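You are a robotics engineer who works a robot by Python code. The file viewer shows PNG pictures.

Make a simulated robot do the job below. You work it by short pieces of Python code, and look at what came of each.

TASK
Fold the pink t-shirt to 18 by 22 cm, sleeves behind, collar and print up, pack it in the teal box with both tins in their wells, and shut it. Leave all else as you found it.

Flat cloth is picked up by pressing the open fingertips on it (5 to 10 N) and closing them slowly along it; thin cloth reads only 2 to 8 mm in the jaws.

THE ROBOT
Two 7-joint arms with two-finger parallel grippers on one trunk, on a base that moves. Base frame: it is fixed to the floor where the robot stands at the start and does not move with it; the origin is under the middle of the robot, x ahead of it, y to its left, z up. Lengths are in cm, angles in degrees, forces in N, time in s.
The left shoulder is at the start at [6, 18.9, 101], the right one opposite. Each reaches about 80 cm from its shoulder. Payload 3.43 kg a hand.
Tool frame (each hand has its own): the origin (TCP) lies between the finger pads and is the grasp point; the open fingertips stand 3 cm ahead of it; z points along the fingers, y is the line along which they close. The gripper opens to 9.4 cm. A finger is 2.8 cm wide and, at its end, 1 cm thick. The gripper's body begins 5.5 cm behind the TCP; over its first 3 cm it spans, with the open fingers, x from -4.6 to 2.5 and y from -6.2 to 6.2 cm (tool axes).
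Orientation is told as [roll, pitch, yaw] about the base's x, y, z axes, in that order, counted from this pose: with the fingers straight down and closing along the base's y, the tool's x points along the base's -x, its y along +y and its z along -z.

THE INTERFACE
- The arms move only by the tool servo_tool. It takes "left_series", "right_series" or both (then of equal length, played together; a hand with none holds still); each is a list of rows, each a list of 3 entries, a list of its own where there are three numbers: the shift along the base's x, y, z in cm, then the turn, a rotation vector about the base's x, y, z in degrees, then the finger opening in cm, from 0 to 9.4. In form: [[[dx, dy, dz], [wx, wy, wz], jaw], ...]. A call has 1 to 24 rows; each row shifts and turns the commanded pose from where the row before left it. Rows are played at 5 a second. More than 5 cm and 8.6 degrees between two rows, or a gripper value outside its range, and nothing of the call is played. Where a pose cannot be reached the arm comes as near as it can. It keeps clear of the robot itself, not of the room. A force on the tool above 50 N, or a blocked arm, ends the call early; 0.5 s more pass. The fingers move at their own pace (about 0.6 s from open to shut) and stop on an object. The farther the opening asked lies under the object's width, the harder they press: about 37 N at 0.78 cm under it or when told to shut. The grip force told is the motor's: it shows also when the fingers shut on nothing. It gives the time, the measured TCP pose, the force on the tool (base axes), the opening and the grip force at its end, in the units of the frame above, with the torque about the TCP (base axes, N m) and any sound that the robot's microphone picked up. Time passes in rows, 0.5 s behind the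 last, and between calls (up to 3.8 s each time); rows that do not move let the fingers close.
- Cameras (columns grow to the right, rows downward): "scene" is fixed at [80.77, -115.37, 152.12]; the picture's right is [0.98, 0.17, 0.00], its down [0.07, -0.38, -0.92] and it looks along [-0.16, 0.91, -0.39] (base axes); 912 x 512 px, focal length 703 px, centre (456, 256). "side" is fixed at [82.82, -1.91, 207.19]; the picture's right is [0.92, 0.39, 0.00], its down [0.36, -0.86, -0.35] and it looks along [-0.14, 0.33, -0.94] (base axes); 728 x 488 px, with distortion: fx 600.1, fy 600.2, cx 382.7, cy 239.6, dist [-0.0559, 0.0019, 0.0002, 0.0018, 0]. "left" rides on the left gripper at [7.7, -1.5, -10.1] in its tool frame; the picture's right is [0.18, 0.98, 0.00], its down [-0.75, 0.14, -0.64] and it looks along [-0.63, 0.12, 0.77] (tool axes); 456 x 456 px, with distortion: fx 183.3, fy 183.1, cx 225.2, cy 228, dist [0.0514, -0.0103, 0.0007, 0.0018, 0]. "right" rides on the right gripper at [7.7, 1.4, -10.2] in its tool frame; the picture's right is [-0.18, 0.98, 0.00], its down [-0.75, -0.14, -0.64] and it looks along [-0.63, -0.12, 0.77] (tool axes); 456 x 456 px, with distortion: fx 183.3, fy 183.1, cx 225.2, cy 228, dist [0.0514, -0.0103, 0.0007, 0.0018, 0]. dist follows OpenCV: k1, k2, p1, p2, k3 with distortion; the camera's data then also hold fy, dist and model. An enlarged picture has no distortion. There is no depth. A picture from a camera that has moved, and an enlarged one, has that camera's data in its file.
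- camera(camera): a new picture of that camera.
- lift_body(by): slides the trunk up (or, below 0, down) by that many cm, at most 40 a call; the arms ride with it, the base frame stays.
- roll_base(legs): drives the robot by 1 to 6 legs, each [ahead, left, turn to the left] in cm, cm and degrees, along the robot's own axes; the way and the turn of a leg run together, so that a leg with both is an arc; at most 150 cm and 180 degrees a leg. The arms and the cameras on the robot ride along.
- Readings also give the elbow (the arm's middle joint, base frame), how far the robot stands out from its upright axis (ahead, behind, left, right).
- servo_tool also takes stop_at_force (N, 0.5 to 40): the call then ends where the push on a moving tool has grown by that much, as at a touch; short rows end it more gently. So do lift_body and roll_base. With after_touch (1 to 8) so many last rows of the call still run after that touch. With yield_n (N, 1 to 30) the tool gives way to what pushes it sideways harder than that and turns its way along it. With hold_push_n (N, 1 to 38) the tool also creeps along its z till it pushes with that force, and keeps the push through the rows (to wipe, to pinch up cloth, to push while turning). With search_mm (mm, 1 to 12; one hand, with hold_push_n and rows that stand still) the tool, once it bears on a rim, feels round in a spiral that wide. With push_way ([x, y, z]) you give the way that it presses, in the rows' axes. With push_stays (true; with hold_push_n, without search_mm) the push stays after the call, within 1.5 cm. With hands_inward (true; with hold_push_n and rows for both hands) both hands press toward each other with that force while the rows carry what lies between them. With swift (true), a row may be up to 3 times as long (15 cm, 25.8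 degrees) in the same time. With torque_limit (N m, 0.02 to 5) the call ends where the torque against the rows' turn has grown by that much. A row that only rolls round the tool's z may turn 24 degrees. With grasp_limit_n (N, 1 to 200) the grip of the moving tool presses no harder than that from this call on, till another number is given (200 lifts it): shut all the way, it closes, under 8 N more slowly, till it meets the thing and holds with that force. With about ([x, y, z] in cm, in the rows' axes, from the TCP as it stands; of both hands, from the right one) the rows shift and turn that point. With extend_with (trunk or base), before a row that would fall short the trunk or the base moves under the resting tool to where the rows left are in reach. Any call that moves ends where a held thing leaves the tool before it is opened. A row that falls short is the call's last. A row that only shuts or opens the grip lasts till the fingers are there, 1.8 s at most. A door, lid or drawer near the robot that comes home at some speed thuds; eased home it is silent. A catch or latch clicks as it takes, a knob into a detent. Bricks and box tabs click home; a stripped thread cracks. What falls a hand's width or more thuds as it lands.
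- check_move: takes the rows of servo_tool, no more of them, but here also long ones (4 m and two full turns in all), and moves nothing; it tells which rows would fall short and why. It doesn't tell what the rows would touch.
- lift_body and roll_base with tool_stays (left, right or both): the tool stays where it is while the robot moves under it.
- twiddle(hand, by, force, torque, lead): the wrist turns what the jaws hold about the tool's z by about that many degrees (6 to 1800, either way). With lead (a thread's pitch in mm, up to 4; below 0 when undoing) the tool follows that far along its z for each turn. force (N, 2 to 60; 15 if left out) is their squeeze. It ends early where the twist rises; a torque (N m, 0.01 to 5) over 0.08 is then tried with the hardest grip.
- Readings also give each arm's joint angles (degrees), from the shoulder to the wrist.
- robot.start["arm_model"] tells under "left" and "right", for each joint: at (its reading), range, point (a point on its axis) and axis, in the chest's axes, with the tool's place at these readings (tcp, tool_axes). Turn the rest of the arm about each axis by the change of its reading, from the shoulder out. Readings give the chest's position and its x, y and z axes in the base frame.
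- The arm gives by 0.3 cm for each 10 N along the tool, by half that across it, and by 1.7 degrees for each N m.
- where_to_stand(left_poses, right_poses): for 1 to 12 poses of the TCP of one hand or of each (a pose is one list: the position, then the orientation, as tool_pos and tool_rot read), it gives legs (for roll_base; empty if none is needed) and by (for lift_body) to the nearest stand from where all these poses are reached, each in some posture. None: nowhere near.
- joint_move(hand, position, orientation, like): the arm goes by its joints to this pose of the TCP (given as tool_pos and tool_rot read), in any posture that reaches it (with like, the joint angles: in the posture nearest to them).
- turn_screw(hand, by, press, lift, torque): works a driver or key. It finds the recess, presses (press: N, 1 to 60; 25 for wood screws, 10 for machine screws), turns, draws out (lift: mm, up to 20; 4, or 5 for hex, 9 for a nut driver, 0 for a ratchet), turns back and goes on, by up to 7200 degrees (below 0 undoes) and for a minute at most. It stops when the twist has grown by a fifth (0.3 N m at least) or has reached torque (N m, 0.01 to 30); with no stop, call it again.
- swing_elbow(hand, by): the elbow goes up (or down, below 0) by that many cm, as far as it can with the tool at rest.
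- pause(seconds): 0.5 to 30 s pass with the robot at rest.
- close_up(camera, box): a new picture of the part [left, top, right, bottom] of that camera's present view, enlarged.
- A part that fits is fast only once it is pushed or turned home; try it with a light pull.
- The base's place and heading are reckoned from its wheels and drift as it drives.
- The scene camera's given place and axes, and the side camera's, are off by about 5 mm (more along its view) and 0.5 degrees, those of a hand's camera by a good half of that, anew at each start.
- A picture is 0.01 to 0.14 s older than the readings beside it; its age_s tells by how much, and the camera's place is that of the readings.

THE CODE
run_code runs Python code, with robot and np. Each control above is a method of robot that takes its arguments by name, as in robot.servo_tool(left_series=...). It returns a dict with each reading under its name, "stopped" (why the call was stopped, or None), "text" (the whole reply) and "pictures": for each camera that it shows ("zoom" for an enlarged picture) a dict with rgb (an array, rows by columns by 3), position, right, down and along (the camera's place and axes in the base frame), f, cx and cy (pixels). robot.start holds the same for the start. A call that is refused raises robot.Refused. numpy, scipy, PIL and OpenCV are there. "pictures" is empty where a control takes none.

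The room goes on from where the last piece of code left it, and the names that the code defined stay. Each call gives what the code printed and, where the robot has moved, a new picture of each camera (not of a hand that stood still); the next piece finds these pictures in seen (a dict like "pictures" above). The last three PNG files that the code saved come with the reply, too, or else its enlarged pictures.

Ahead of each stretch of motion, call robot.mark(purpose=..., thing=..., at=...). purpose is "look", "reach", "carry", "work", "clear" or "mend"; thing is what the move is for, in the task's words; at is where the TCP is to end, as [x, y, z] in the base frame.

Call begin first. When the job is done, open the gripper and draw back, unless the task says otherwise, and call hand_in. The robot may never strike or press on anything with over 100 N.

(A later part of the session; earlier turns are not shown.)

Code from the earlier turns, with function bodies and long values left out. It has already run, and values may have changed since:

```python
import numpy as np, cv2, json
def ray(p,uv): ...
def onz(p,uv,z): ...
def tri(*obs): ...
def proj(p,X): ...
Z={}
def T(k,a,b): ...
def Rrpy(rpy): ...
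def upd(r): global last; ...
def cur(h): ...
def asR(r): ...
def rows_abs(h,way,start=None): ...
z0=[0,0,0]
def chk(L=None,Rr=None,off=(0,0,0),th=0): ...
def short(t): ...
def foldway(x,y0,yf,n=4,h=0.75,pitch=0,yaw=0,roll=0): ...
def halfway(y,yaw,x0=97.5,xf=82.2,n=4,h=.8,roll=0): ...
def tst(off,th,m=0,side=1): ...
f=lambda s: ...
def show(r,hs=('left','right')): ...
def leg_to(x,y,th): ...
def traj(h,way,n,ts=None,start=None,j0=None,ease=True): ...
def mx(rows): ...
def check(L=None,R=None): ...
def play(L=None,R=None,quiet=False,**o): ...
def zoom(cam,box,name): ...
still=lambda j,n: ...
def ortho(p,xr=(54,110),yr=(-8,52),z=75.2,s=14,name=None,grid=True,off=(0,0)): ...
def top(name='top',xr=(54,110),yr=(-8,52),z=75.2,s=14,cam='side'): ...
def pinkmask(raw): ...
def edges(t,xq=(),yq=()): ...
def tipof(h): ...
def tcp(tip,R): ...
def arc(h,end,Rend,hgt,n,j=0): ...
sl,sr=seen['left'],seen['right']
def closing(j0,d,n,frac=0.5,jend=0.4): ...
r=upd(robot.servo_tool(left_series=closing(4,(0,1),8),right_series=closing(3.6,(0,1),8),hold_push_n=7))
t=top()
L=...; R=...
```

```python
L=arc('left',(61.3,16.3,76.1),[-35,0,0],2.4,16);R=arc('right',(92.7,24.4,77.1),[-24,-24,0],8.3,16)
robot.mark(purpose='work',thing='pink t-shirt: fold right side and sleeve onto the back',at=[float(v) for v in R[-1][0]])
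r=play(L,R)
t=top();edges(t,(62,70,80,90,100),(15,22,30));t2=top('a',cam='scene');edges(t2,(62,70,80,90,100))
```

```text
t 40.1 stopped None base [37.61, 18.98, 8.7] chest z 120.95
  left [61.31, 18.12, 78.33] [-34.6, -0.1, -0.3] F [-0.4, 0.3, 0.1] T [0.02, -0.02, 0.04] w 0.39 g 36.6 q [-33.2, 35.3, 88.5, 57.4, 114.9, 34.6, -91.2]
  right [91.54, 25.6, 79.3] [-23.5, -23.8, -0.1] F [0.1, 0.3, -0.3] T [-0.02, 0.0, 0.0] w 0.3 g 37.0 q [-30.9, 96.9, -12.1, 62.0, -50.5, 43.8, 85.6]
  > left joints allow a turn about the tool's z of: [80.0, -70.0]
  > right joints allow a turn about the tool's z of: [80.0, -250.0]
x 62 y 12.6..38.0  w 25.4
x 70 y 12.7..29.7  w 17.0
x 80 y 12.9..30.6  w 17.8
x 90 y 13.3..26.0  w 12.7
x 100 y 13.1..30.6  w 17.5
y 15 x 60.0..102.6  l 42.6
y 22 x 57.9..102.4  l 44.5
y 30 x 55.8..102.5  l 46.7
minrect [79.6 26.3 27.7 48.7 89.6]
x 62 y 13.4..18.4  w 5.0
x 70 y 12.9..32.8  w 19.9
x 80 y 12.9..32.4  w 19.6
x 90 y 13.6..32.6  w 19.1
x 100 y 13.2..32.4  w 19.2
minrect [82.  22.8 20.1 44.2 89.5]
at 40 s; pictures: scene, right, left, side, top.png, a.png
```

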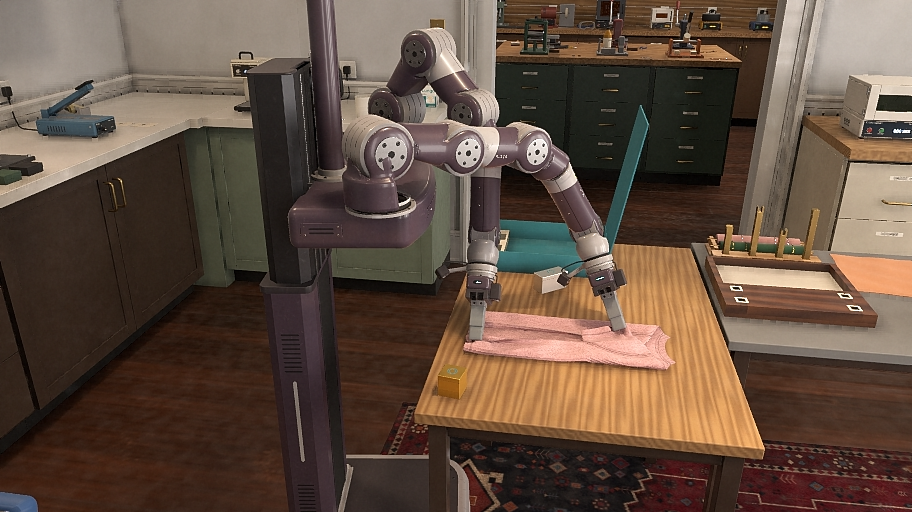

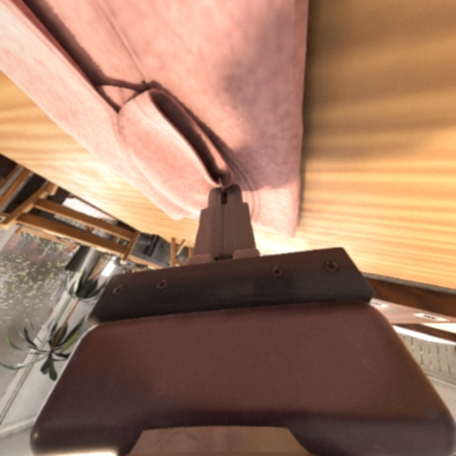

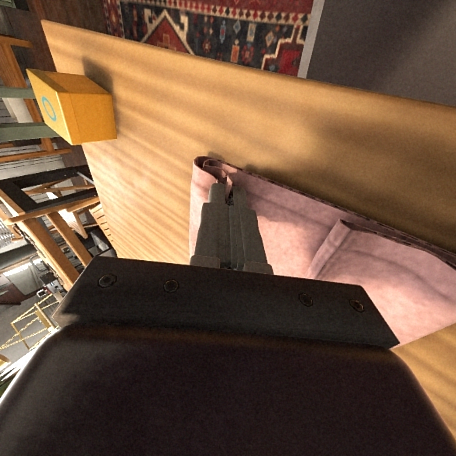

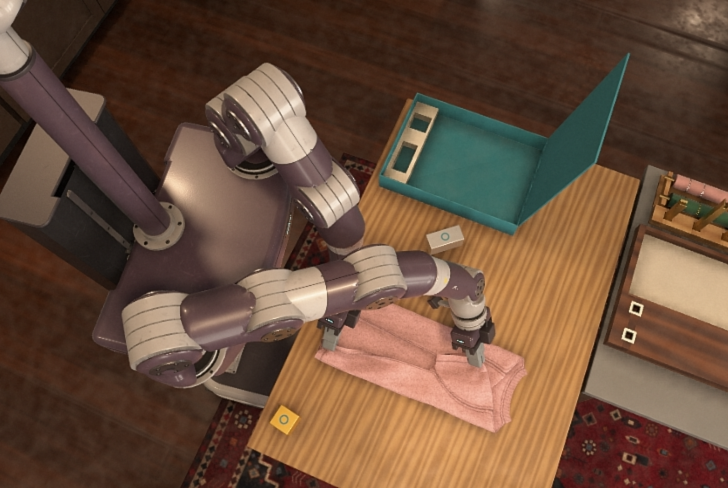

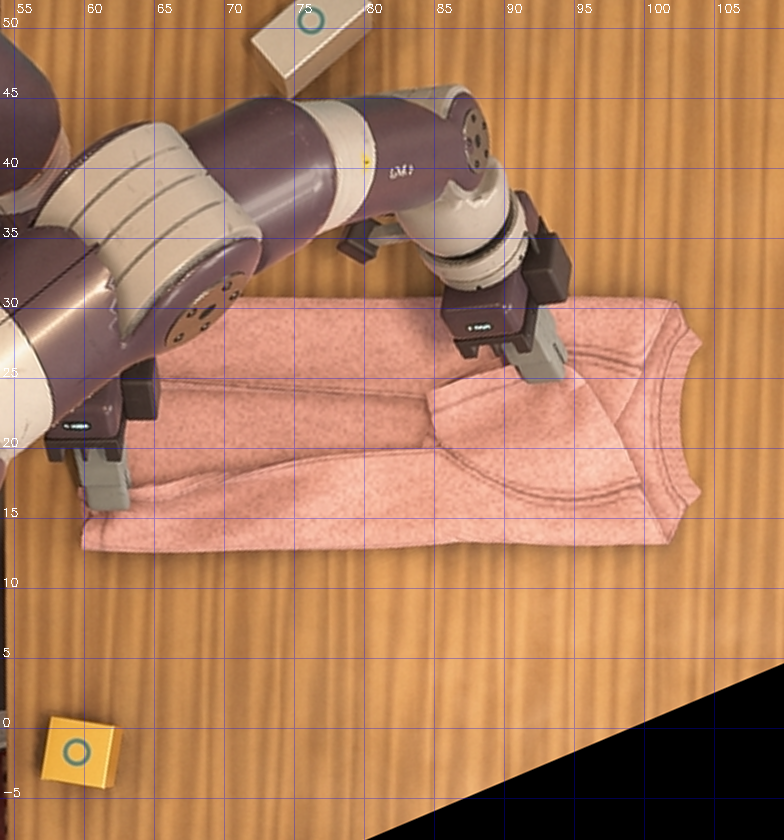

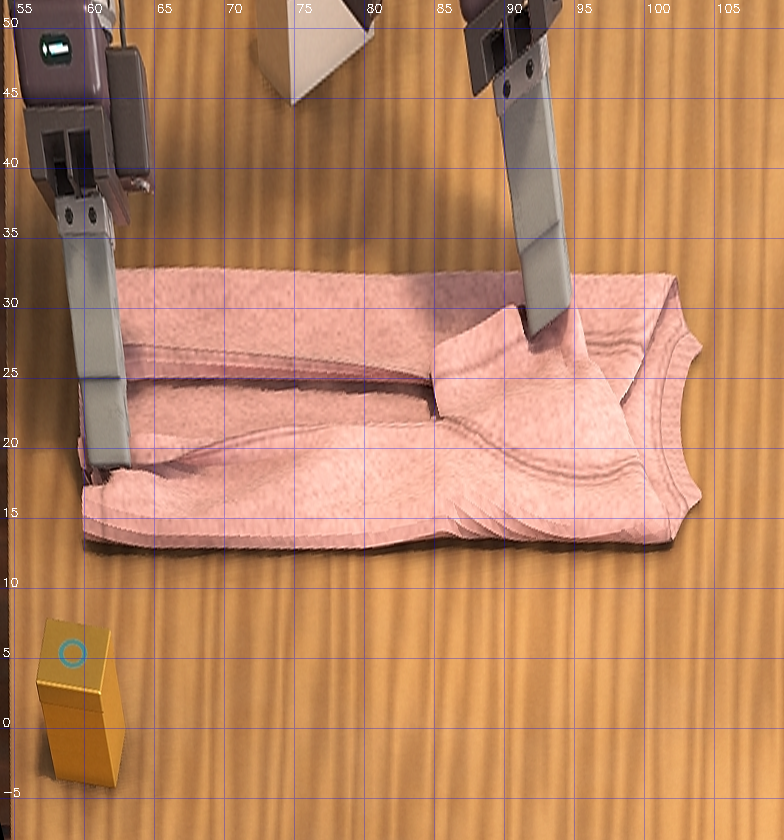

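```python
pl,Rl=cur('left');pr,Rr_=cur('right')
L=traj('left',[(pl+[0,0.9,0],Rl,0),(pl+[0,2.0,0.8],Rl,2.6),(pl+[0,5.1,1.8],Rl,3.2),(pl+[3,14,8],[-20,0,0],4)],13,ts=[2/13,5/13,9/13,1],ease=False)
R=traj('right',[(pr,Rr_,0),(pr+[0,1.1,0.6],Rr_,2.6),(pr+[0,3.0,1.4],Rr_,3.2),(pr+[-2,0,8],[-8,-18,0],4)],13,ts=[2/13,5/13,9/13,1],ease=False)
check(L,R)
robot.mark(purpose='clear',thing='pink t-shirt',at=[float(v) for v in R[-1][0]])
r=play(L,R)
t=top();edges(t,(62,70,80,90,100),(15,22,30));zoom('scene',[440,270,700,416],'a')
```

```text
{'left_series': (np.float64(3.71), np.float64(3.65)), 'right_series': (np.float64(2.71), np.float64(4.14))} every row is in reach
t 43.2 stopped None base [37.61, 18.98, 8.7] chest z 121.54
  left [64.16, 32.13, 86.35] [-20.2, 0.0, 0.3] F [0.0, 0.1, 0.3] T [0.0, 0.0, 0.0] w 3.96 g 0.1 q [-9.5, 20.2, 71.0, 89.9, 92.7, 19.8, -92.1]
  right [89.42, 25.6, 87.27] [-8.1, -18.4, -0.1] F [0.0, 0.2, 0.0] T [-0.01, 0.0, 0.0] w 4.0 g 0.1 q [-26.4, 73.9, -8.3, 89.6, -49.9, 21.9, 83.0]
  > left joints allow a turn about the tool's z of: [110.0, -310.0]
  > right joints allow a turn about the tool's z of: [90.0, -250.0]
x 62 y 12.8..27.1  w 14.3
x 70 y 12.8..35.7  w 22.9
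x 80 y 12.8..43.9  w 31.1
x 90 y 13.1..31.5  w 18.4
x 100 y 13.0..30.6  w 17.6
y 15 x 59.8..102.6  l 42.8
y 22 x 59.5..102.4  l 42.9
y 30 x 68.0..102.5  l 34.5
minrect [80.6 28.6 46.9 31.5  0.4]
at 43 s; pictures: scene, right, left, side, top.png, a.png
```

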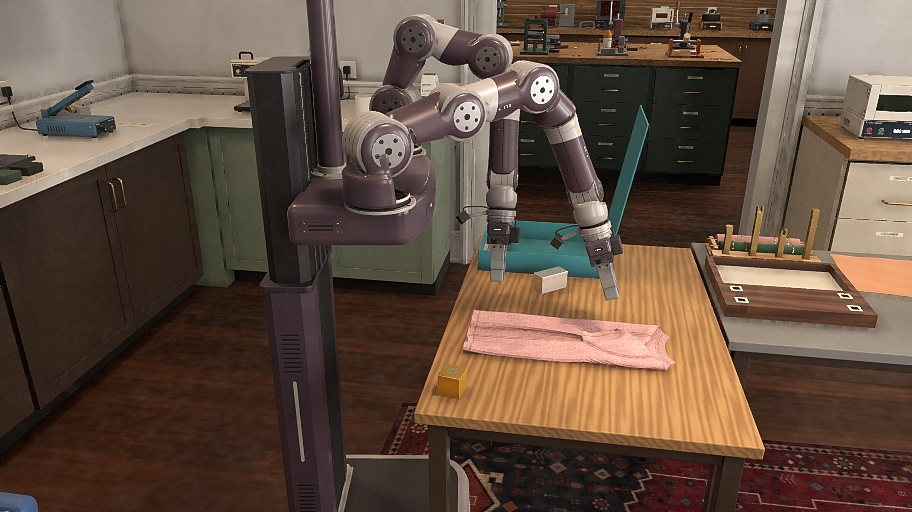

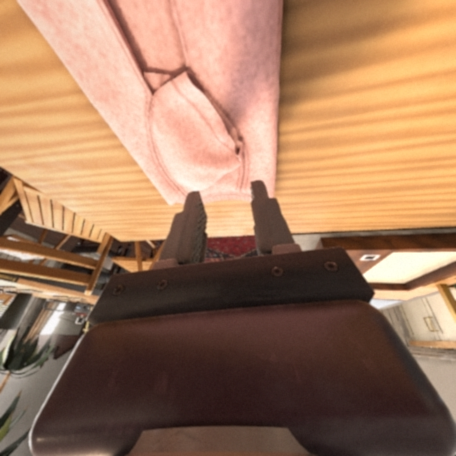

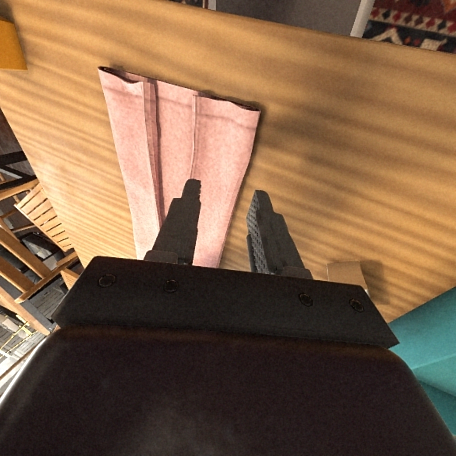

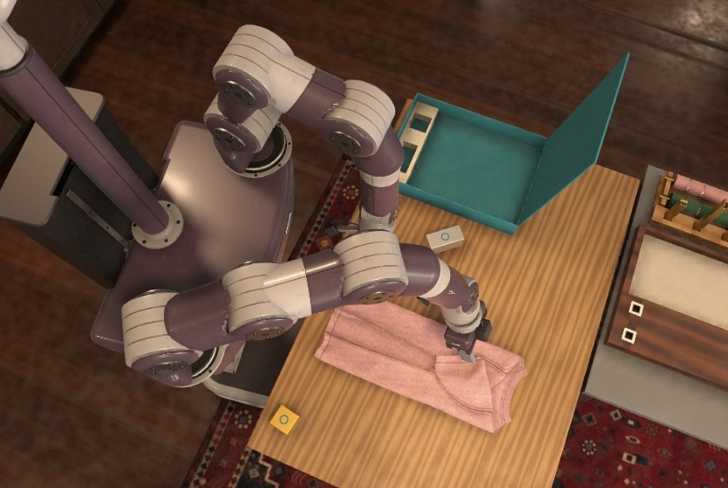

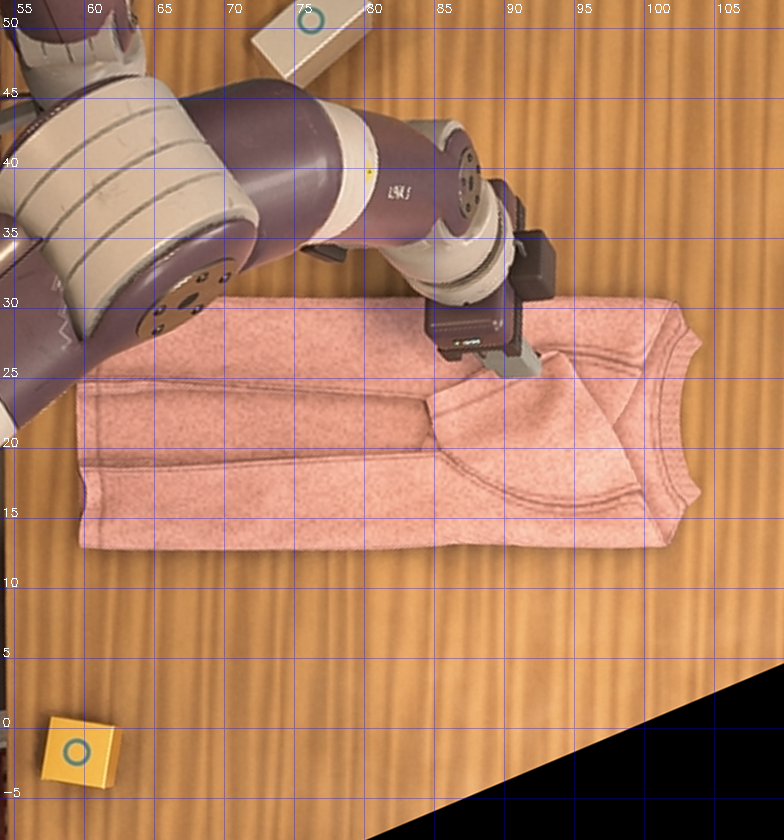

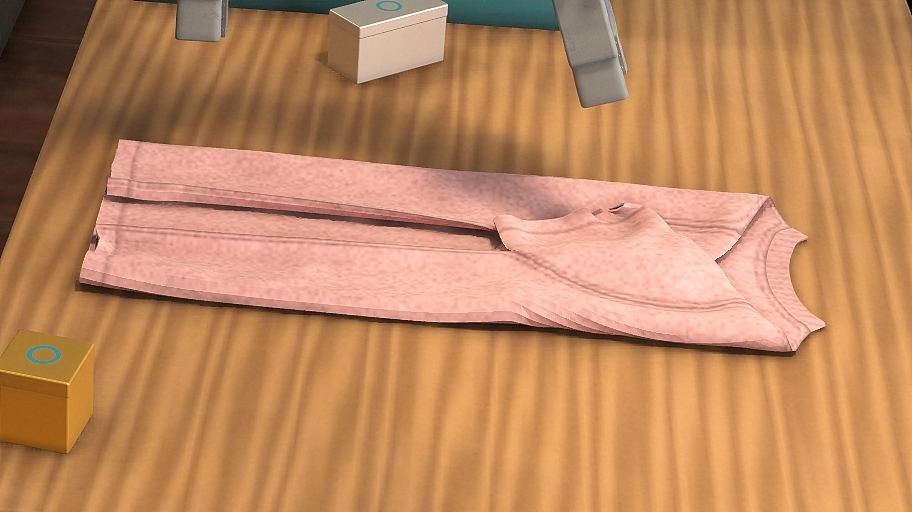

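```python
def Rh(pitch,yaw,roll=0): return Rrpy([roll,0,0])*Rrpy([0,pitch,0])*Rrpy([0,0,yaw])
for off in [(42,21.5,0),(43,21.5,0),(44,21.5,0),(43,21.5,-5),(44,21.5,3)]:
    L=[((75,40,90),[0,0,-30],4),((92,33,86),[0,0,-75],4),((101.3,28.6,81),[0,0,-90],4),((101.3,28.6,77.6),[0,0,-90],4),((99,28.6,77.6),[0,0,-90],4),((96,28.6,86),Rh(-5,-90),0),((88,28.6,92),Rh(-12,-90),0)]
    R=[((85,12,90),[0,0,30],4),((92,10,86),[0,0,75],4),((101,14.2,81),[0,0,90],4),((101,14.2,77.6),[0,0,90],4),((99,14.2,77.6),[0,0,90],4),((96,14.2,86),Rh(-5,90),0),((88,14.2,92),Rh(-12,90),0)]
    print(off,short(chk(L,R,off)))
for off in [(26,21.5,0),(28,21.5,0),(30,21.5,0),(32,21.5,0)]:
  for pt in (-30,-40,-50):
    def W(y,yaw,s): return [((66,y+s*10,92),[0,0,yaw/2],4),((74,y,92),Rh(-12,yaw),0),(tcp((66.5,y,84),Rh(pt*.7,yaw)),Rh(pt*.7,yaw),0),(tcp((63.5,y,77.3),Rh(pt,yaw)),Rh(pt,yaw),0),(tcp((58.5,y,78.5),Rh(pt,yaw)),Rh(pt,yaw),3)]
    print(off,pt,short(chk(W(28.6,-90,1),W(14.2,90,-1),off)))
```

```text
(42, 21.5, 0) every row is in reach
(43, 21.5, 0) every row is in reach
(44, 21.5, 0) left hand would fall short: row 2, 3, 4, 5, 6, 7 (row 2: the arm can't take that pose from this posture; short by 11.5 cm and 27.0 degrees; the last p
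(43, 21.5, -5) every row is in reach
(44, 21.5, 3) every row is in reach
(26, 21.5, 0) -30 every row is in reach
(26, 21.5, 0) -40 left hand would fall short: row 5 (row 5: the arm would meet the robot's body; short by 0.6 cm and 0.0 degrees; the last pose is in reach with the tru | right hand would fall short: row 5 (row 5: the arm would meet the other arm; short by 1.4 cm and 0.0 degrees; the last pose is in reach with the trunk
(26, 21.5, 0) -50 left hand would fall short: row 4, 5 (row 4: joint 3, 6 at its end (1 is at the shoulder); short by 0.4 cm and 1.0 degrees; the last pose is in reach  | right hand would fall short: row 4, 5 (row 4: joint 3, 6 at its end (1 is at the shoulder); short by 0.8 cm and 2.0 degrees; the last pose is in reach
(28, 21.5, 0) -30 every row is in reach
(28, 21.5, 0) -40 left hand would fall short: row 5 (row 5: the arm would meet the other arm; short by 1.8 cm and 0.0 degrees; the last pose is in reach with the trunk  | right hand would fall short: row 5 (row 5: the arm would meet the other arm; short by 3.3 cm and 0.0 degrees; the last pose is in reach with the trunk
(28, 21.5, 0) -50 left hand would fall short: row 4, 5 (row 4: joint 3, 6 at its end (1 is at the shoulder); short by 1.1 cm and 2.0 degrees; the last pose is in reach  | right hand would fall short: row 4, 5 (row 4: joint 3, 6 at its end (1 is at the shoulder); short by 1.6 cm and 3.0 degrees; the last pose is in reach
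(30, 21.5, 0) -30 left hand would fall short: row 5 (row 5: the arm would meet the robot's body; short by 1.0 cm and 0.0 degrees; the last pose is in reach with the tru | right hand would fall short: row 5 (row 5: the arm would meet the other arm; short by 1.4 cm and 0.0 degrees; the last pose is in reach with the trunk
(30, 21.5, 0) -40 left hand would fall short: row 5 (row 5: the arm would meet the robot's body; short by 4.4 cm and 0.0 degrees; the last pose is in reach with the tru | right hand would fall short: row 4, 5 (row 4: the arm would meet the other arm; short by 0.7 cm and 1.0 degrees; the last pose is in reach with the tr
(30, 21.5, 0) -50 left hand would fall short: row 4, 5 (row 4: the arm would meet the robot's body; short by 2.8 cm and 5.0 degrees; the last pose is in reach with the  | right hand would fall short: row 4, 5 (row 4: the arm would meet the other arm; short by 3.4 cm and 6.0 degrees; the last pose is in reach with the tr
(32, 21.5, 0) -30 left hand would fall short: row 5 (row 5: the arm would meet the robot's body; short by 3.5 cm and 0.0 degrees; the last pose is in reach with the tru | right hand would fall short: row 5 (row 5: the arm would meet the other arm; short by 4.0 cm and 0.0 degrees; the last pose is in reach with the trunk
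(32, 21.5, 0) -40 left hand would fall short: row 4, 5 (row 4: the arm would meet the robot's body; short by 2.0 cm and 3.0 degrees; the last pose is in reach with the  | right hand would fall short: row 4, 5 (row 4: the arm would meet the other arm; short by 2.8 cm and 4.0 degrees; the last pose is in reach with the tr
(32, 21.5, 0) -50 left hand would fall short: row 4 (row 4: the arm would meet the robot's body; short by 5.4 cm and 11.0 degrees; the last pose is in reach with the tr | right hand would fall short: row 4, 5 (row 4: the arm would meet the other arm; short by 5.7 cm and 11.0 degrees; the last pose is in reach with the t
at 43 s; pictures: scene, side
```

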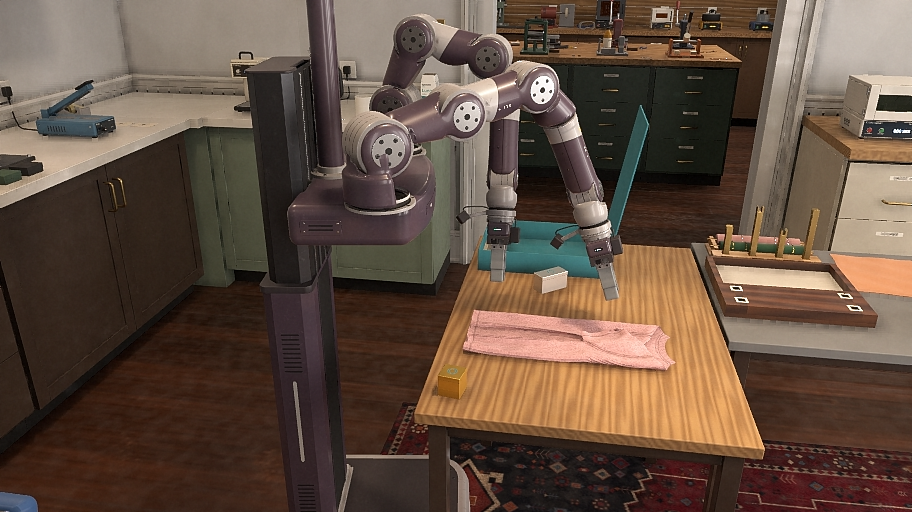

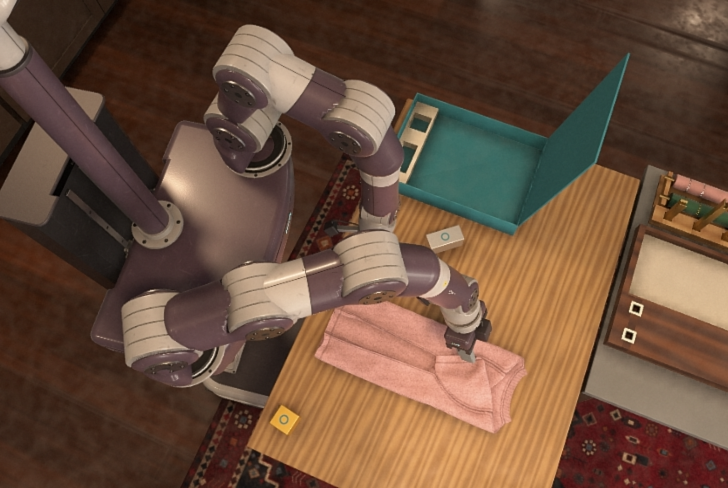

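```python
robot.mark(purpose='reach',thing='pink t-shirt: both shoulders',at=[101,28.6,78])
r=upd(robot.roll_base(legs=[leg_to(42.8,21.7,0)]));show(r)
La=traj('left',[((84,36,87),[-8,0,-42],4.5),((96,31,84.5),[0,0,-82],4.8),((101,28.6,81),[0,0,-90],4.8)],16,ts=[.45,.8,1])
Ra=traj('right',[((95,12,87),[-3,-8,35],4.5),((98.5,12.5,84.5),[0,0,80],4.8),((100.6,14.2,81),[0,0,90],4.8)],16,ts=[.45,.8,1])
check(La,Ra)
```

```text
t 44.8 stopped None base [43.05, 21.58, 0.1] chest z 121.68
  left [71.22, 30.64, 86.35] [-20.1, 0.2, -8.5] F [-0.1, 0.5, 0.0] T [-0.06, -0.02, 0.0] w 3.96 g 0.1 q [-7.9, 18.5, 73.3, 89.8, 93.2, 20.1, -94.3]
  right [95.23, 20.48, 87.21] [-8.2, -18.2, -8.8] F [-0.3, 0.3, -0.1] T [-0.03, -0.05, 0.0] w 4.0 g 0.0 q [-27.7, 73.5, -8.2, 90.0, -50.7, 22.7, 84.9]
{'left_series': (np.float64(3.05), np.float64(8.63)), 'right_series': (np.float64(1.94), np.float64(9.73))} every row is in reach
at 45 s; pictures: scene, right, left, side
```

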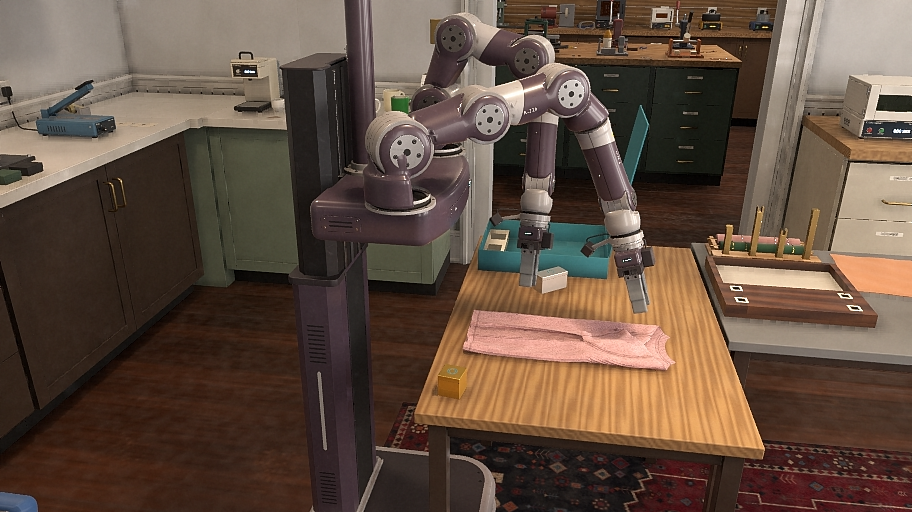

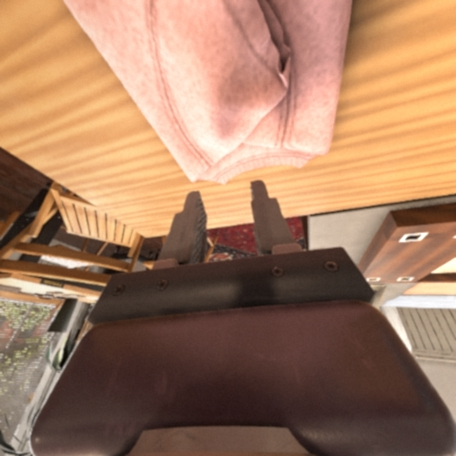

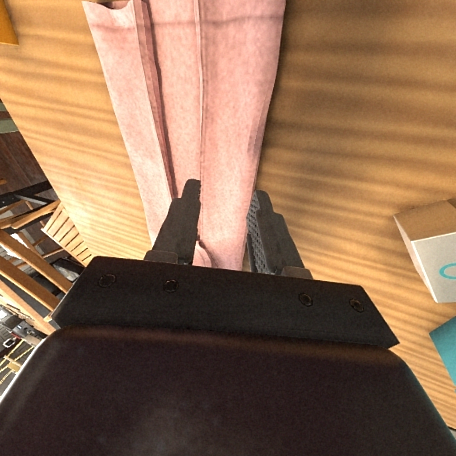

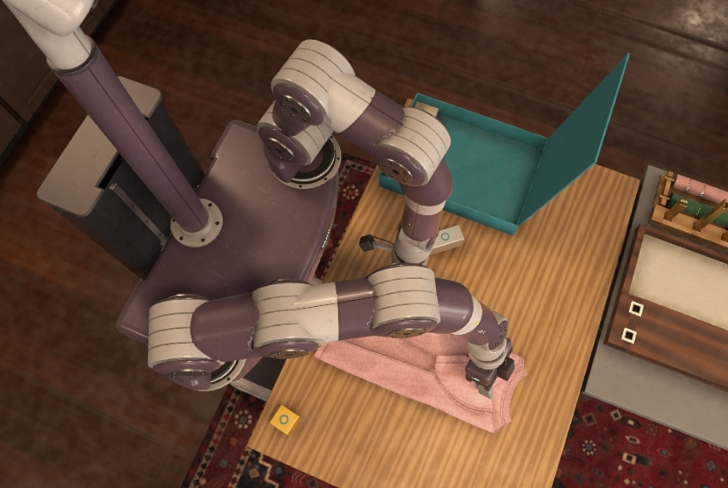

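```python
La=traj('left',[((84,36,87),[-8,0,-42],4.5),((96,31,84.5),[0,0,-80],4.8),((101,28.6,81),[0,0,-90],4.8)],19,ts=[.45,.8,1])
Ra=traj('right',[((96,12,87),[-3,-8,37],4.5),((99,12.5,84.5),[0,0,77],4.8),((100.6,14.2,81),[0,0,90],4.8)],19,ts=[.45,.8,1])
r=play(La,Ra)
zoom('scene',[580,290,740,380],'a');zoom('left',[100,50,350,300],'b');zoom('right',[100,50,350,300],'c')
```

```text
t 50.1 stopped None base [43.04, 21.58, 0.1] chest z 121.68
  left [100.75, 28.63, 81.06] [-0.2, -0.3, -89.7] F [-0.1, 0.2, 0.0] T [-0.03, -0.01, -0.01] w 4.85 g 0.1 q [-13.3, 89.0, -0.5, 47.7, 0.4, 43.7, -77.0]
  right [100.41, 14.13, 81.1] [0.0, 0.0, 89.9] F [-0.4, -0.1, 0.1] T [0.02, -0.05, 0.01] w 4.6 g 0.1 q [-12.2, 93.8, -13.9, 59.5, 0.0, 40.5, -77.5]
  > left joints allow a turn about the tool's z of: [90.0, -250.0]
  > right joints allow a turn about the tool's z of: [250.0, -90.0]
at 50 s; pictures: scene, right, left, side, a.png, b.png, c.png
```

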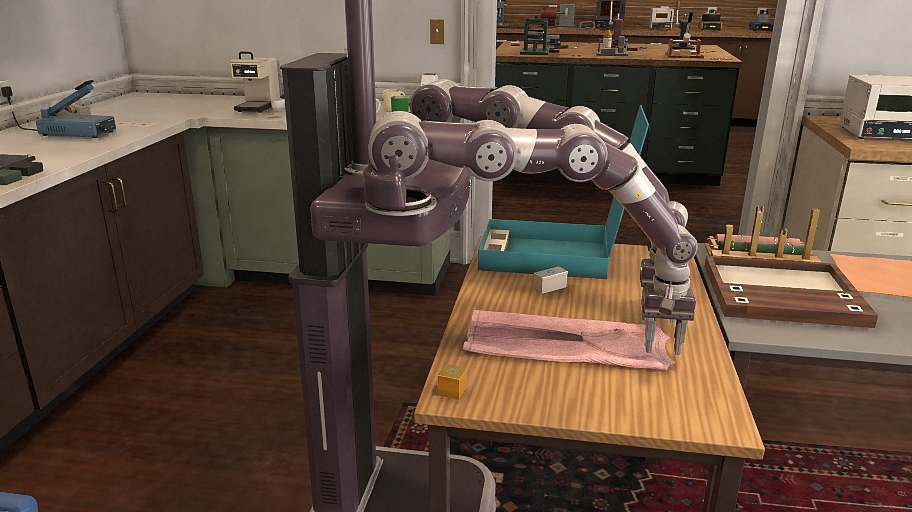

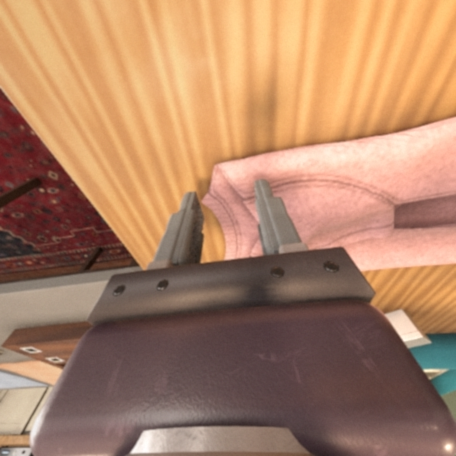

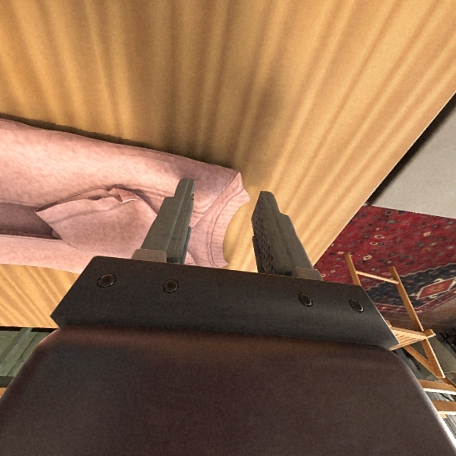

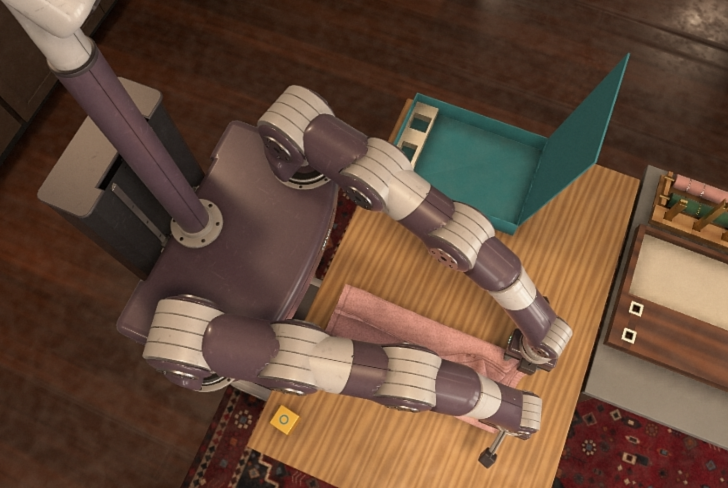

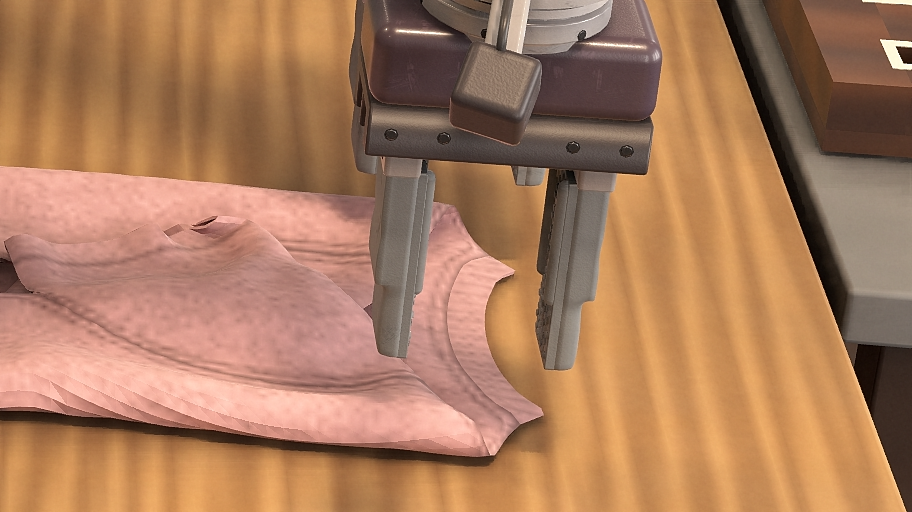

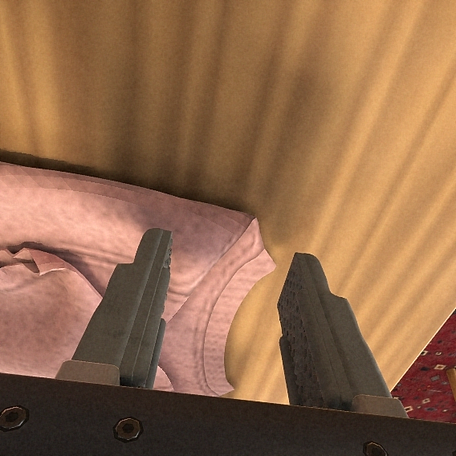

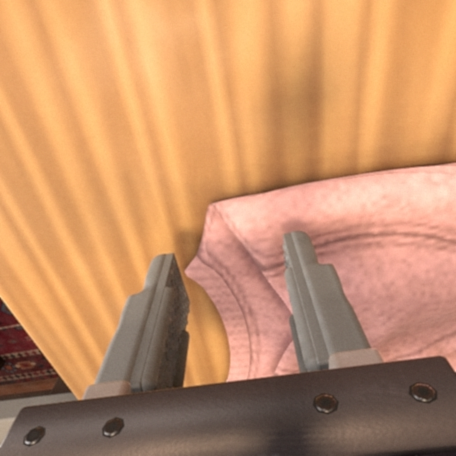

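```python
print('L corner',onz(Z['b'],(256,216),75.2),'collar tip',onz(Z['b'],(276,266),75.0),'other tip',onz(Z['b'],(234,390),75.0),'edge',onz(Z['b'],(0,161),75.3))
print('R corner',onz(Z['c'],(210,204),75.2),'collar tip',onz(Z['c'],(185,273),75.0),'edge',onz(Z['c'],(455,163),75.3))
print('scene: R corner',onz(Z['a'],(494,455),75.3),'tipR',onz(Z['a'],(543,413),75.3),'tipL',onz(Z['a'],(515,273),75.3))
```

```text
L corner [101.87  29.91  75.2 ] collar tip [103.64  27.28  75.  ] other tip [103.51  16.42  75.  ] edge [90.28 30.24 75.3 ]
R corner [100.96  12.24  75.2 ] collar tip [103.2   15.85  75.  ] edge [89.97 12.42 75.3 ]
scene: R corner [101.64  12.93  75.3 ] tipR [103.67  16.18  75.3 ] tipL [103.73  26.62  75.3 ]
at 50 s; pictures: none, as the robot has not moved
```

```python
L=traj('left',[(tcp((101.2,28.6,75.5),Rh(3,-90)),Rh(3,-90),4.8)],5);R=traj('right',[(tcp((100.7,13.8,75.5),Rh(3,90)),Rh(3,90),4.8)],5)
check(L,R)
r=play(L,R)
r=upd(robot.servo_tool(left_series=still(4.8,5),right_series=still(4.8,5),hold_push_n=8));show(r)
zoom('scene',[580,290,740,380],'a');zoom('left',[130,90,330,290],'b');zoom('right',[130,90,330,290],'c')
```

```text
{'left_series': (np.float64(0.7), np.float64(0.76)), 'right_series': (np.float64(0.71), np.float64(0.8))} every row is in reach
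t 51.5 stopped None base [43.04, 21.58, 0.2] chest z 121.68
  left [101.28, 28.59, 78.68] [-2.7, 0.5, -90.1] F [0.1, 0.1, 0.0] T [0.0, 0.02, 0.0] w 4.85 g 0.0 q [-13.2, 102.9, -6.9, 31.4, 0.1, 55.1, -77.2]
  right [100.84, 13.78, 78.53] [3.2, -0.1, 89.9] F [-0.2, 0.0, 0.2] T [0.02, -0.03, 0.01] w 4.6 g 0.0 q [-11.4, 104.1, -15.2, 42.9, 0.9, 51.2, -78.8]
  > left joints allow a turn about the tool's z of: [90.0, -250.0]
  > right joints allow a turn about the tool's z of: [250.0, -90.0]
t 52.4 stopped None base [43.04, 21.58, 0.1] chest z 121.69
  left [101.11, 28.67, 78.01] [-2.6, 0.4, -90.1] F [0.0, 0.0, 0.1] T [0.02, 0.0, -0.01] w 4.85 g 0.0 q [-13.2, 104.4, -7.3, 30.2, 0.1, 55.1, -77.2]
  right [100.84, 13.77, 77.68] [3.2, -0.1, 89.9] F [-0.2, 0.1, 2.1] T [-0.03, 0.03, 0.0] w 4.6 g 0.0 q [-11.4, 106.7, -15.1, 38.8, 0.9, 52.6, -78.8]
  > left hand out of reach, approached as far as the arm can: row 3 (row 3: joint 6 at its end (1 is at the shoulder); short by 0.0 cm and 0.0 degrees)
  > left joints allow a turn about the tool's z of: [10.0, -10.0]
  > right joints allow a turn about the tool's z of: [250.0, -90.0]
at 52 s; pictures: scene, right, left, side, a.png, b.png, c.png
```

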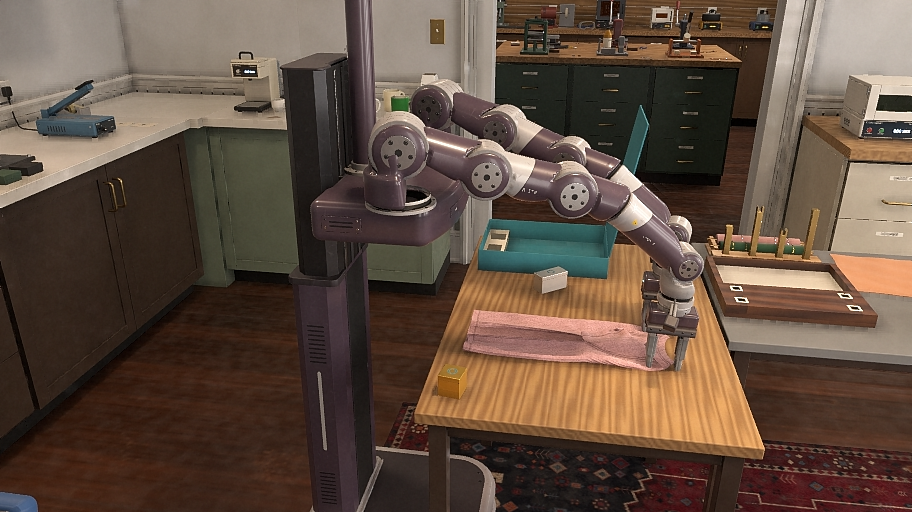

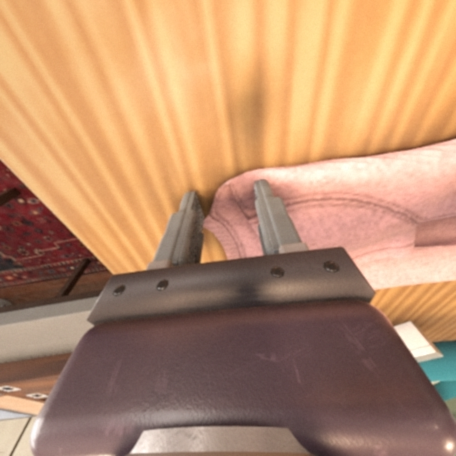

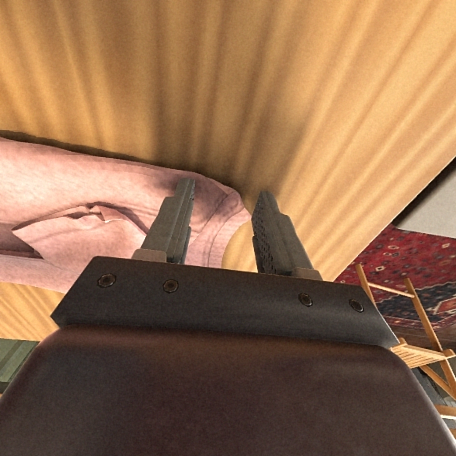

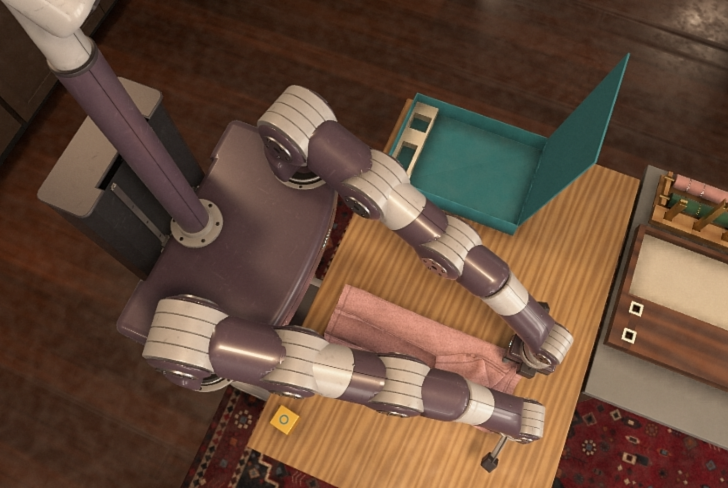

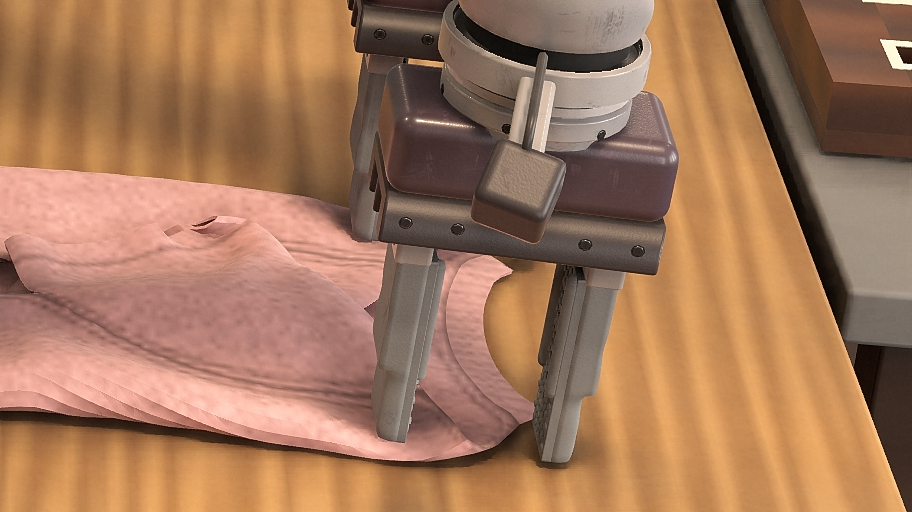

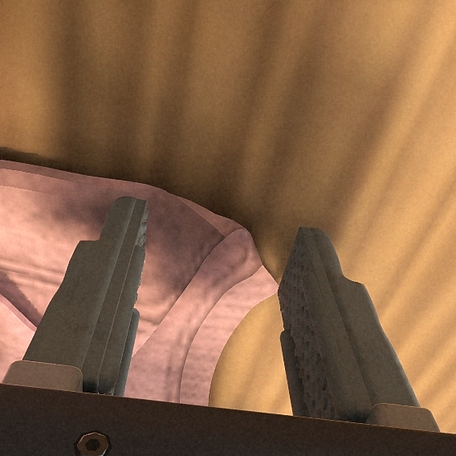

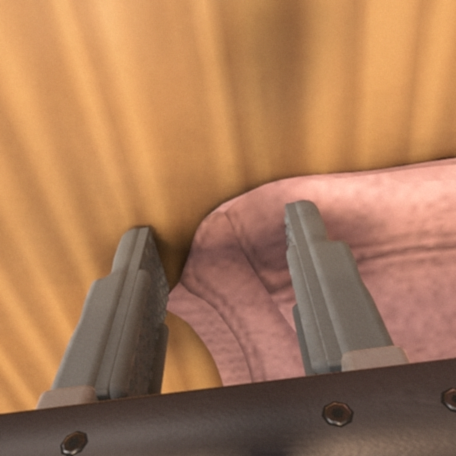

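```python
L=traj('left',[(tcp((100.8,28.65,74.8),Rh(1.8,-90)),Rh(1.8,-90),4.8)],2,ease=False)
r=play(L,None)
r=upd(robot.servo_tool(left_series=still(4.8,3),right_series=still(4.8,3),hold_push_n=8));show(r)
if 'out of reach' not in r['text']:
    robot.mark(purpose='work',thing='pink t-shirt: pinch both shoulders',at=[98.8,28.6,77.7])
    r=upd(robot.servo_tool(left_series=closing(4.8,(-1,0),10,jend=0.6),right_series=closing(4.7,(-1,0),10,jend=0.6),hold_push_n=8));show(r)
    jaw={'left':0,'right':0}
zoom('scene',[580,290,740,380],'a');zoom('left',[130,90,330,290],'b');zoom('right',[130,90,330,290],'c')
```

```text
t 53.2 stopped None base [43.04, 21.58, 0.2] chest z 121.68
  left [100.94, 28.61, 77.76] [-1.8, -0.3, -90.1] F [0.6, 0.4, 1.1] T [-0.02, 0.06, -0.01] w 4.85 g 0.1 q [-13.1, 101.7, -5.3, 33.9, 0.8, 51.2, -77.8]
  > left joints allow a turn about the tool's z of: [90.0, -250.0]
t 54.6 stopped None base [43.04, 21.58, 0.1] chest z 121.7
  left [100.94, 28.59, 77.62] [-2.2, 0.0, -90.1] F [-0.6, 0.7, 6.7] T [0.0, 0.19, 0.0] w 4.58 g 0.4 q [-13.1, 104.7, -7.0, 30.3, 0.6, 54.1, -77.6]
  right [100.81, 13.76, 77.57] [3.2, 0.0, 89.9] F [1.7, 0.3, 6.5] T [-0.04, 0.12, 0.01] w 4.88 g 0.1 q [-11.4, 107.7, -15.2, 37.0, 0.8, 53.5, -78.8]
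  > left joints allow a turn about the tool's z of: [90.0, -250.0]
  > right joints allow a turn about the tool's z of: [250.0, -90.0]
t 62.2 stopped None base [43.04, 21.58, 0.2] chest z 121.69
  left [98.93, 28.59, 77.73] [-1.6, -0.2, -90.2] F [0.3, -1.4, 7.6] T [0.0, 0.03, -0.01] w 0.46 g 11.8 q [-13.6, 93.0, 0.7, 45.2, 0.9, 42.5, -77.5]
  right [98.74, 13.77, 77.71] [2.9, 0.1, 90.1] F [0.7, 0.5, 8.9] T [0.03, 0.01, 0.01] w 0.39 g 36.8 q [-12.0, 98.8, -12.3, 53.6, 0.6, 42.7, -78.3]
  > left joints allow a turn about the tool's z of: [90.0, -250.0]
  > right joints allow a turn about the tool's z of: [250.0, -90.0]
at 62 s; pictures: scene, right, left, side, a.png, b.png, c.png
```

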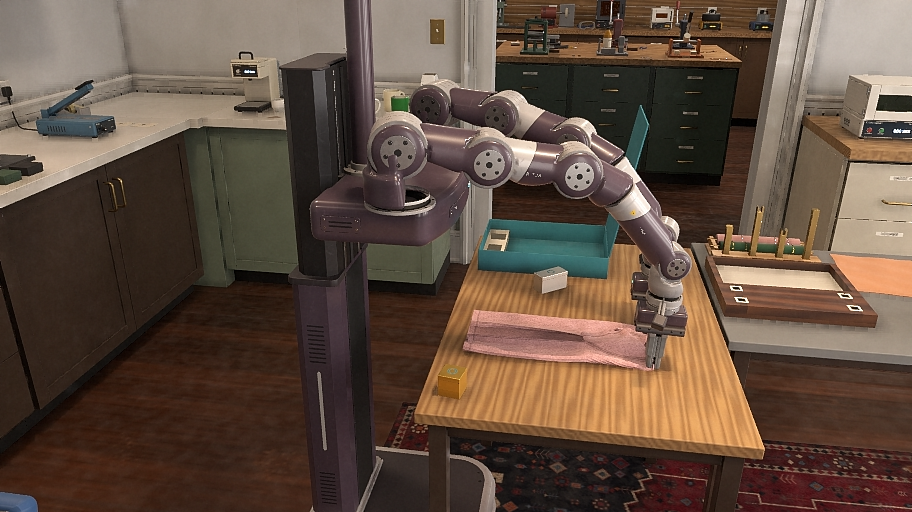

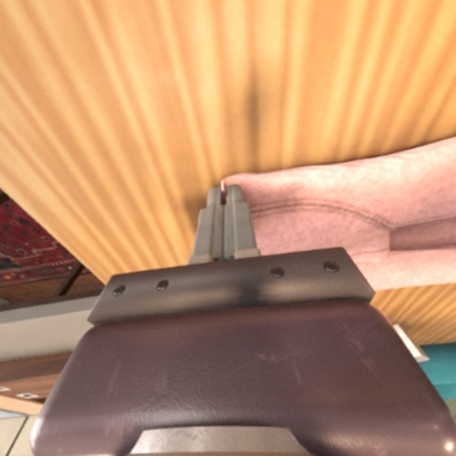

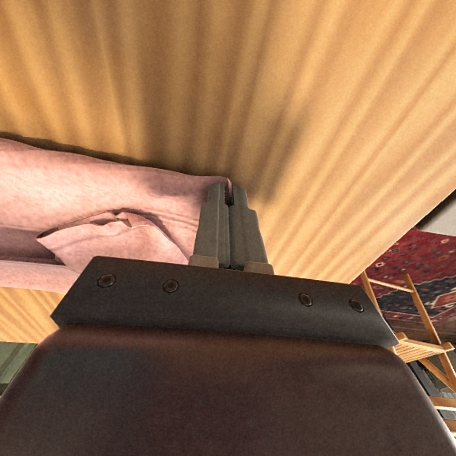

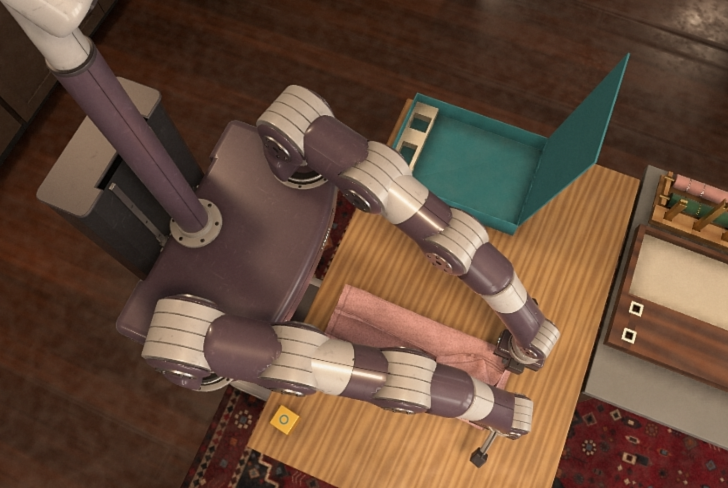

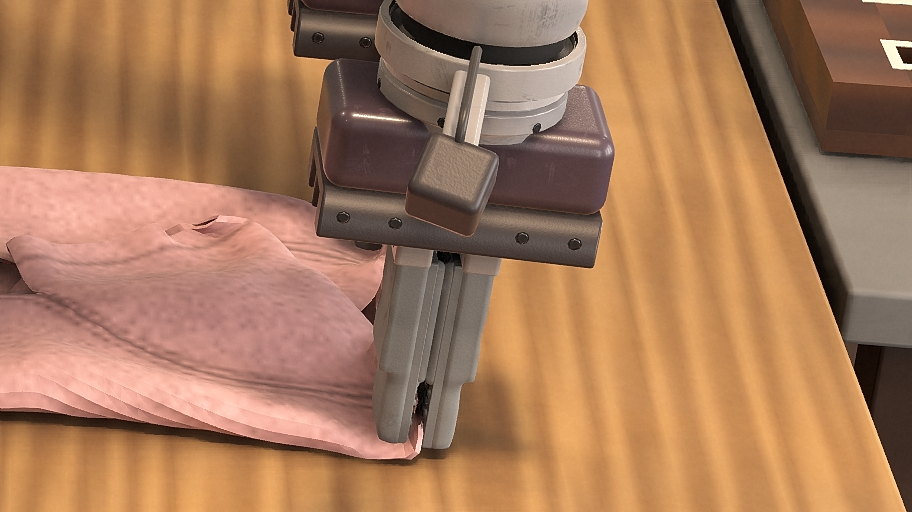

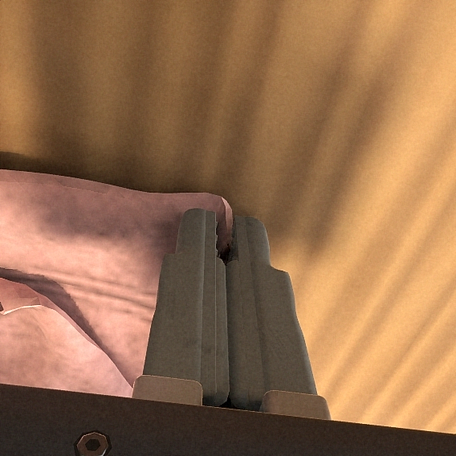

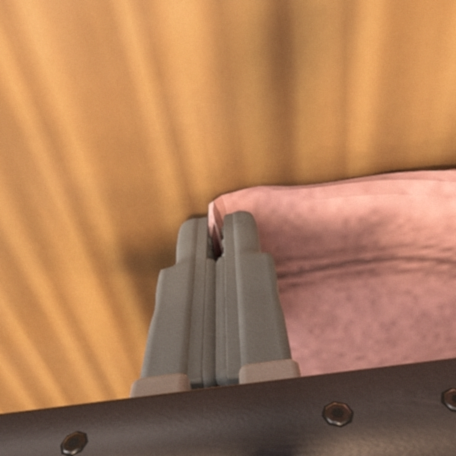

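```python
def tiptraj(h,way,n,ts=None,ease=True):
    p,R=cur(h)
    w=traj(h,way,n,ts=ts,start=(tipof(h),R),ease=ease)
    return [(tcp(q,r_),r_,j) for q,r_,j in w]
def HW(y,yaw): return [((98.0,y,78.5),Rh(0,yaw),0),((95.2,y,83.5),Rh(-6,yaw),0),((89.8,y,88.2),Rh(-14,yaw),0)]
L=tiptraj('left',HW(28.6,-90),12);R=tiptraj('right',HW(13.77,90),12)
check(L,R)
robot.mark(purpose='work',thing='pink t-shirt: fold the collar end over onto the hem',at=[62.5,28.6,79.5])
r=play(L,R)
zoom('scene',[450,230,740,393],'a')
```

```text
{'left_series': (np.float64(1.84), np.float64(1.97)), 'right_series': (np.float64(1.86), np.float64(1.97))} every row is in reach
t 65.9 stopped None base [43.04, 21.58, 0.2] chest z 121.69
  left [89.0, 28.65, 90.78] [13.8, 0.0, -90.2] F [-0.2, -0.7, -0.7] T [-0.03, -0.01, -0.01] w 0.44 g 10.6 q [-19.1, 34.5, 41.1, 86.0, -39.8, 6.8, -32.3]
  right [88.99, 13.8, 90.71] [-13.9, 0.1, 90.3] F [0.1, 0.9, -0.7] T [0.0, 0.01, 0.0] w 0.37 g 37.1 q [-17.2, 36.4, 37.0, 90.3, -55.0, 5.1, -18.4]
  > left joints allow a turn about the tool's z of: [210.0, -230.0]
  > right joints allow a turn about the tool's z of: [230.0, -220.0]
at 66 s; pictures: scene, right, left, side, a.png
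```

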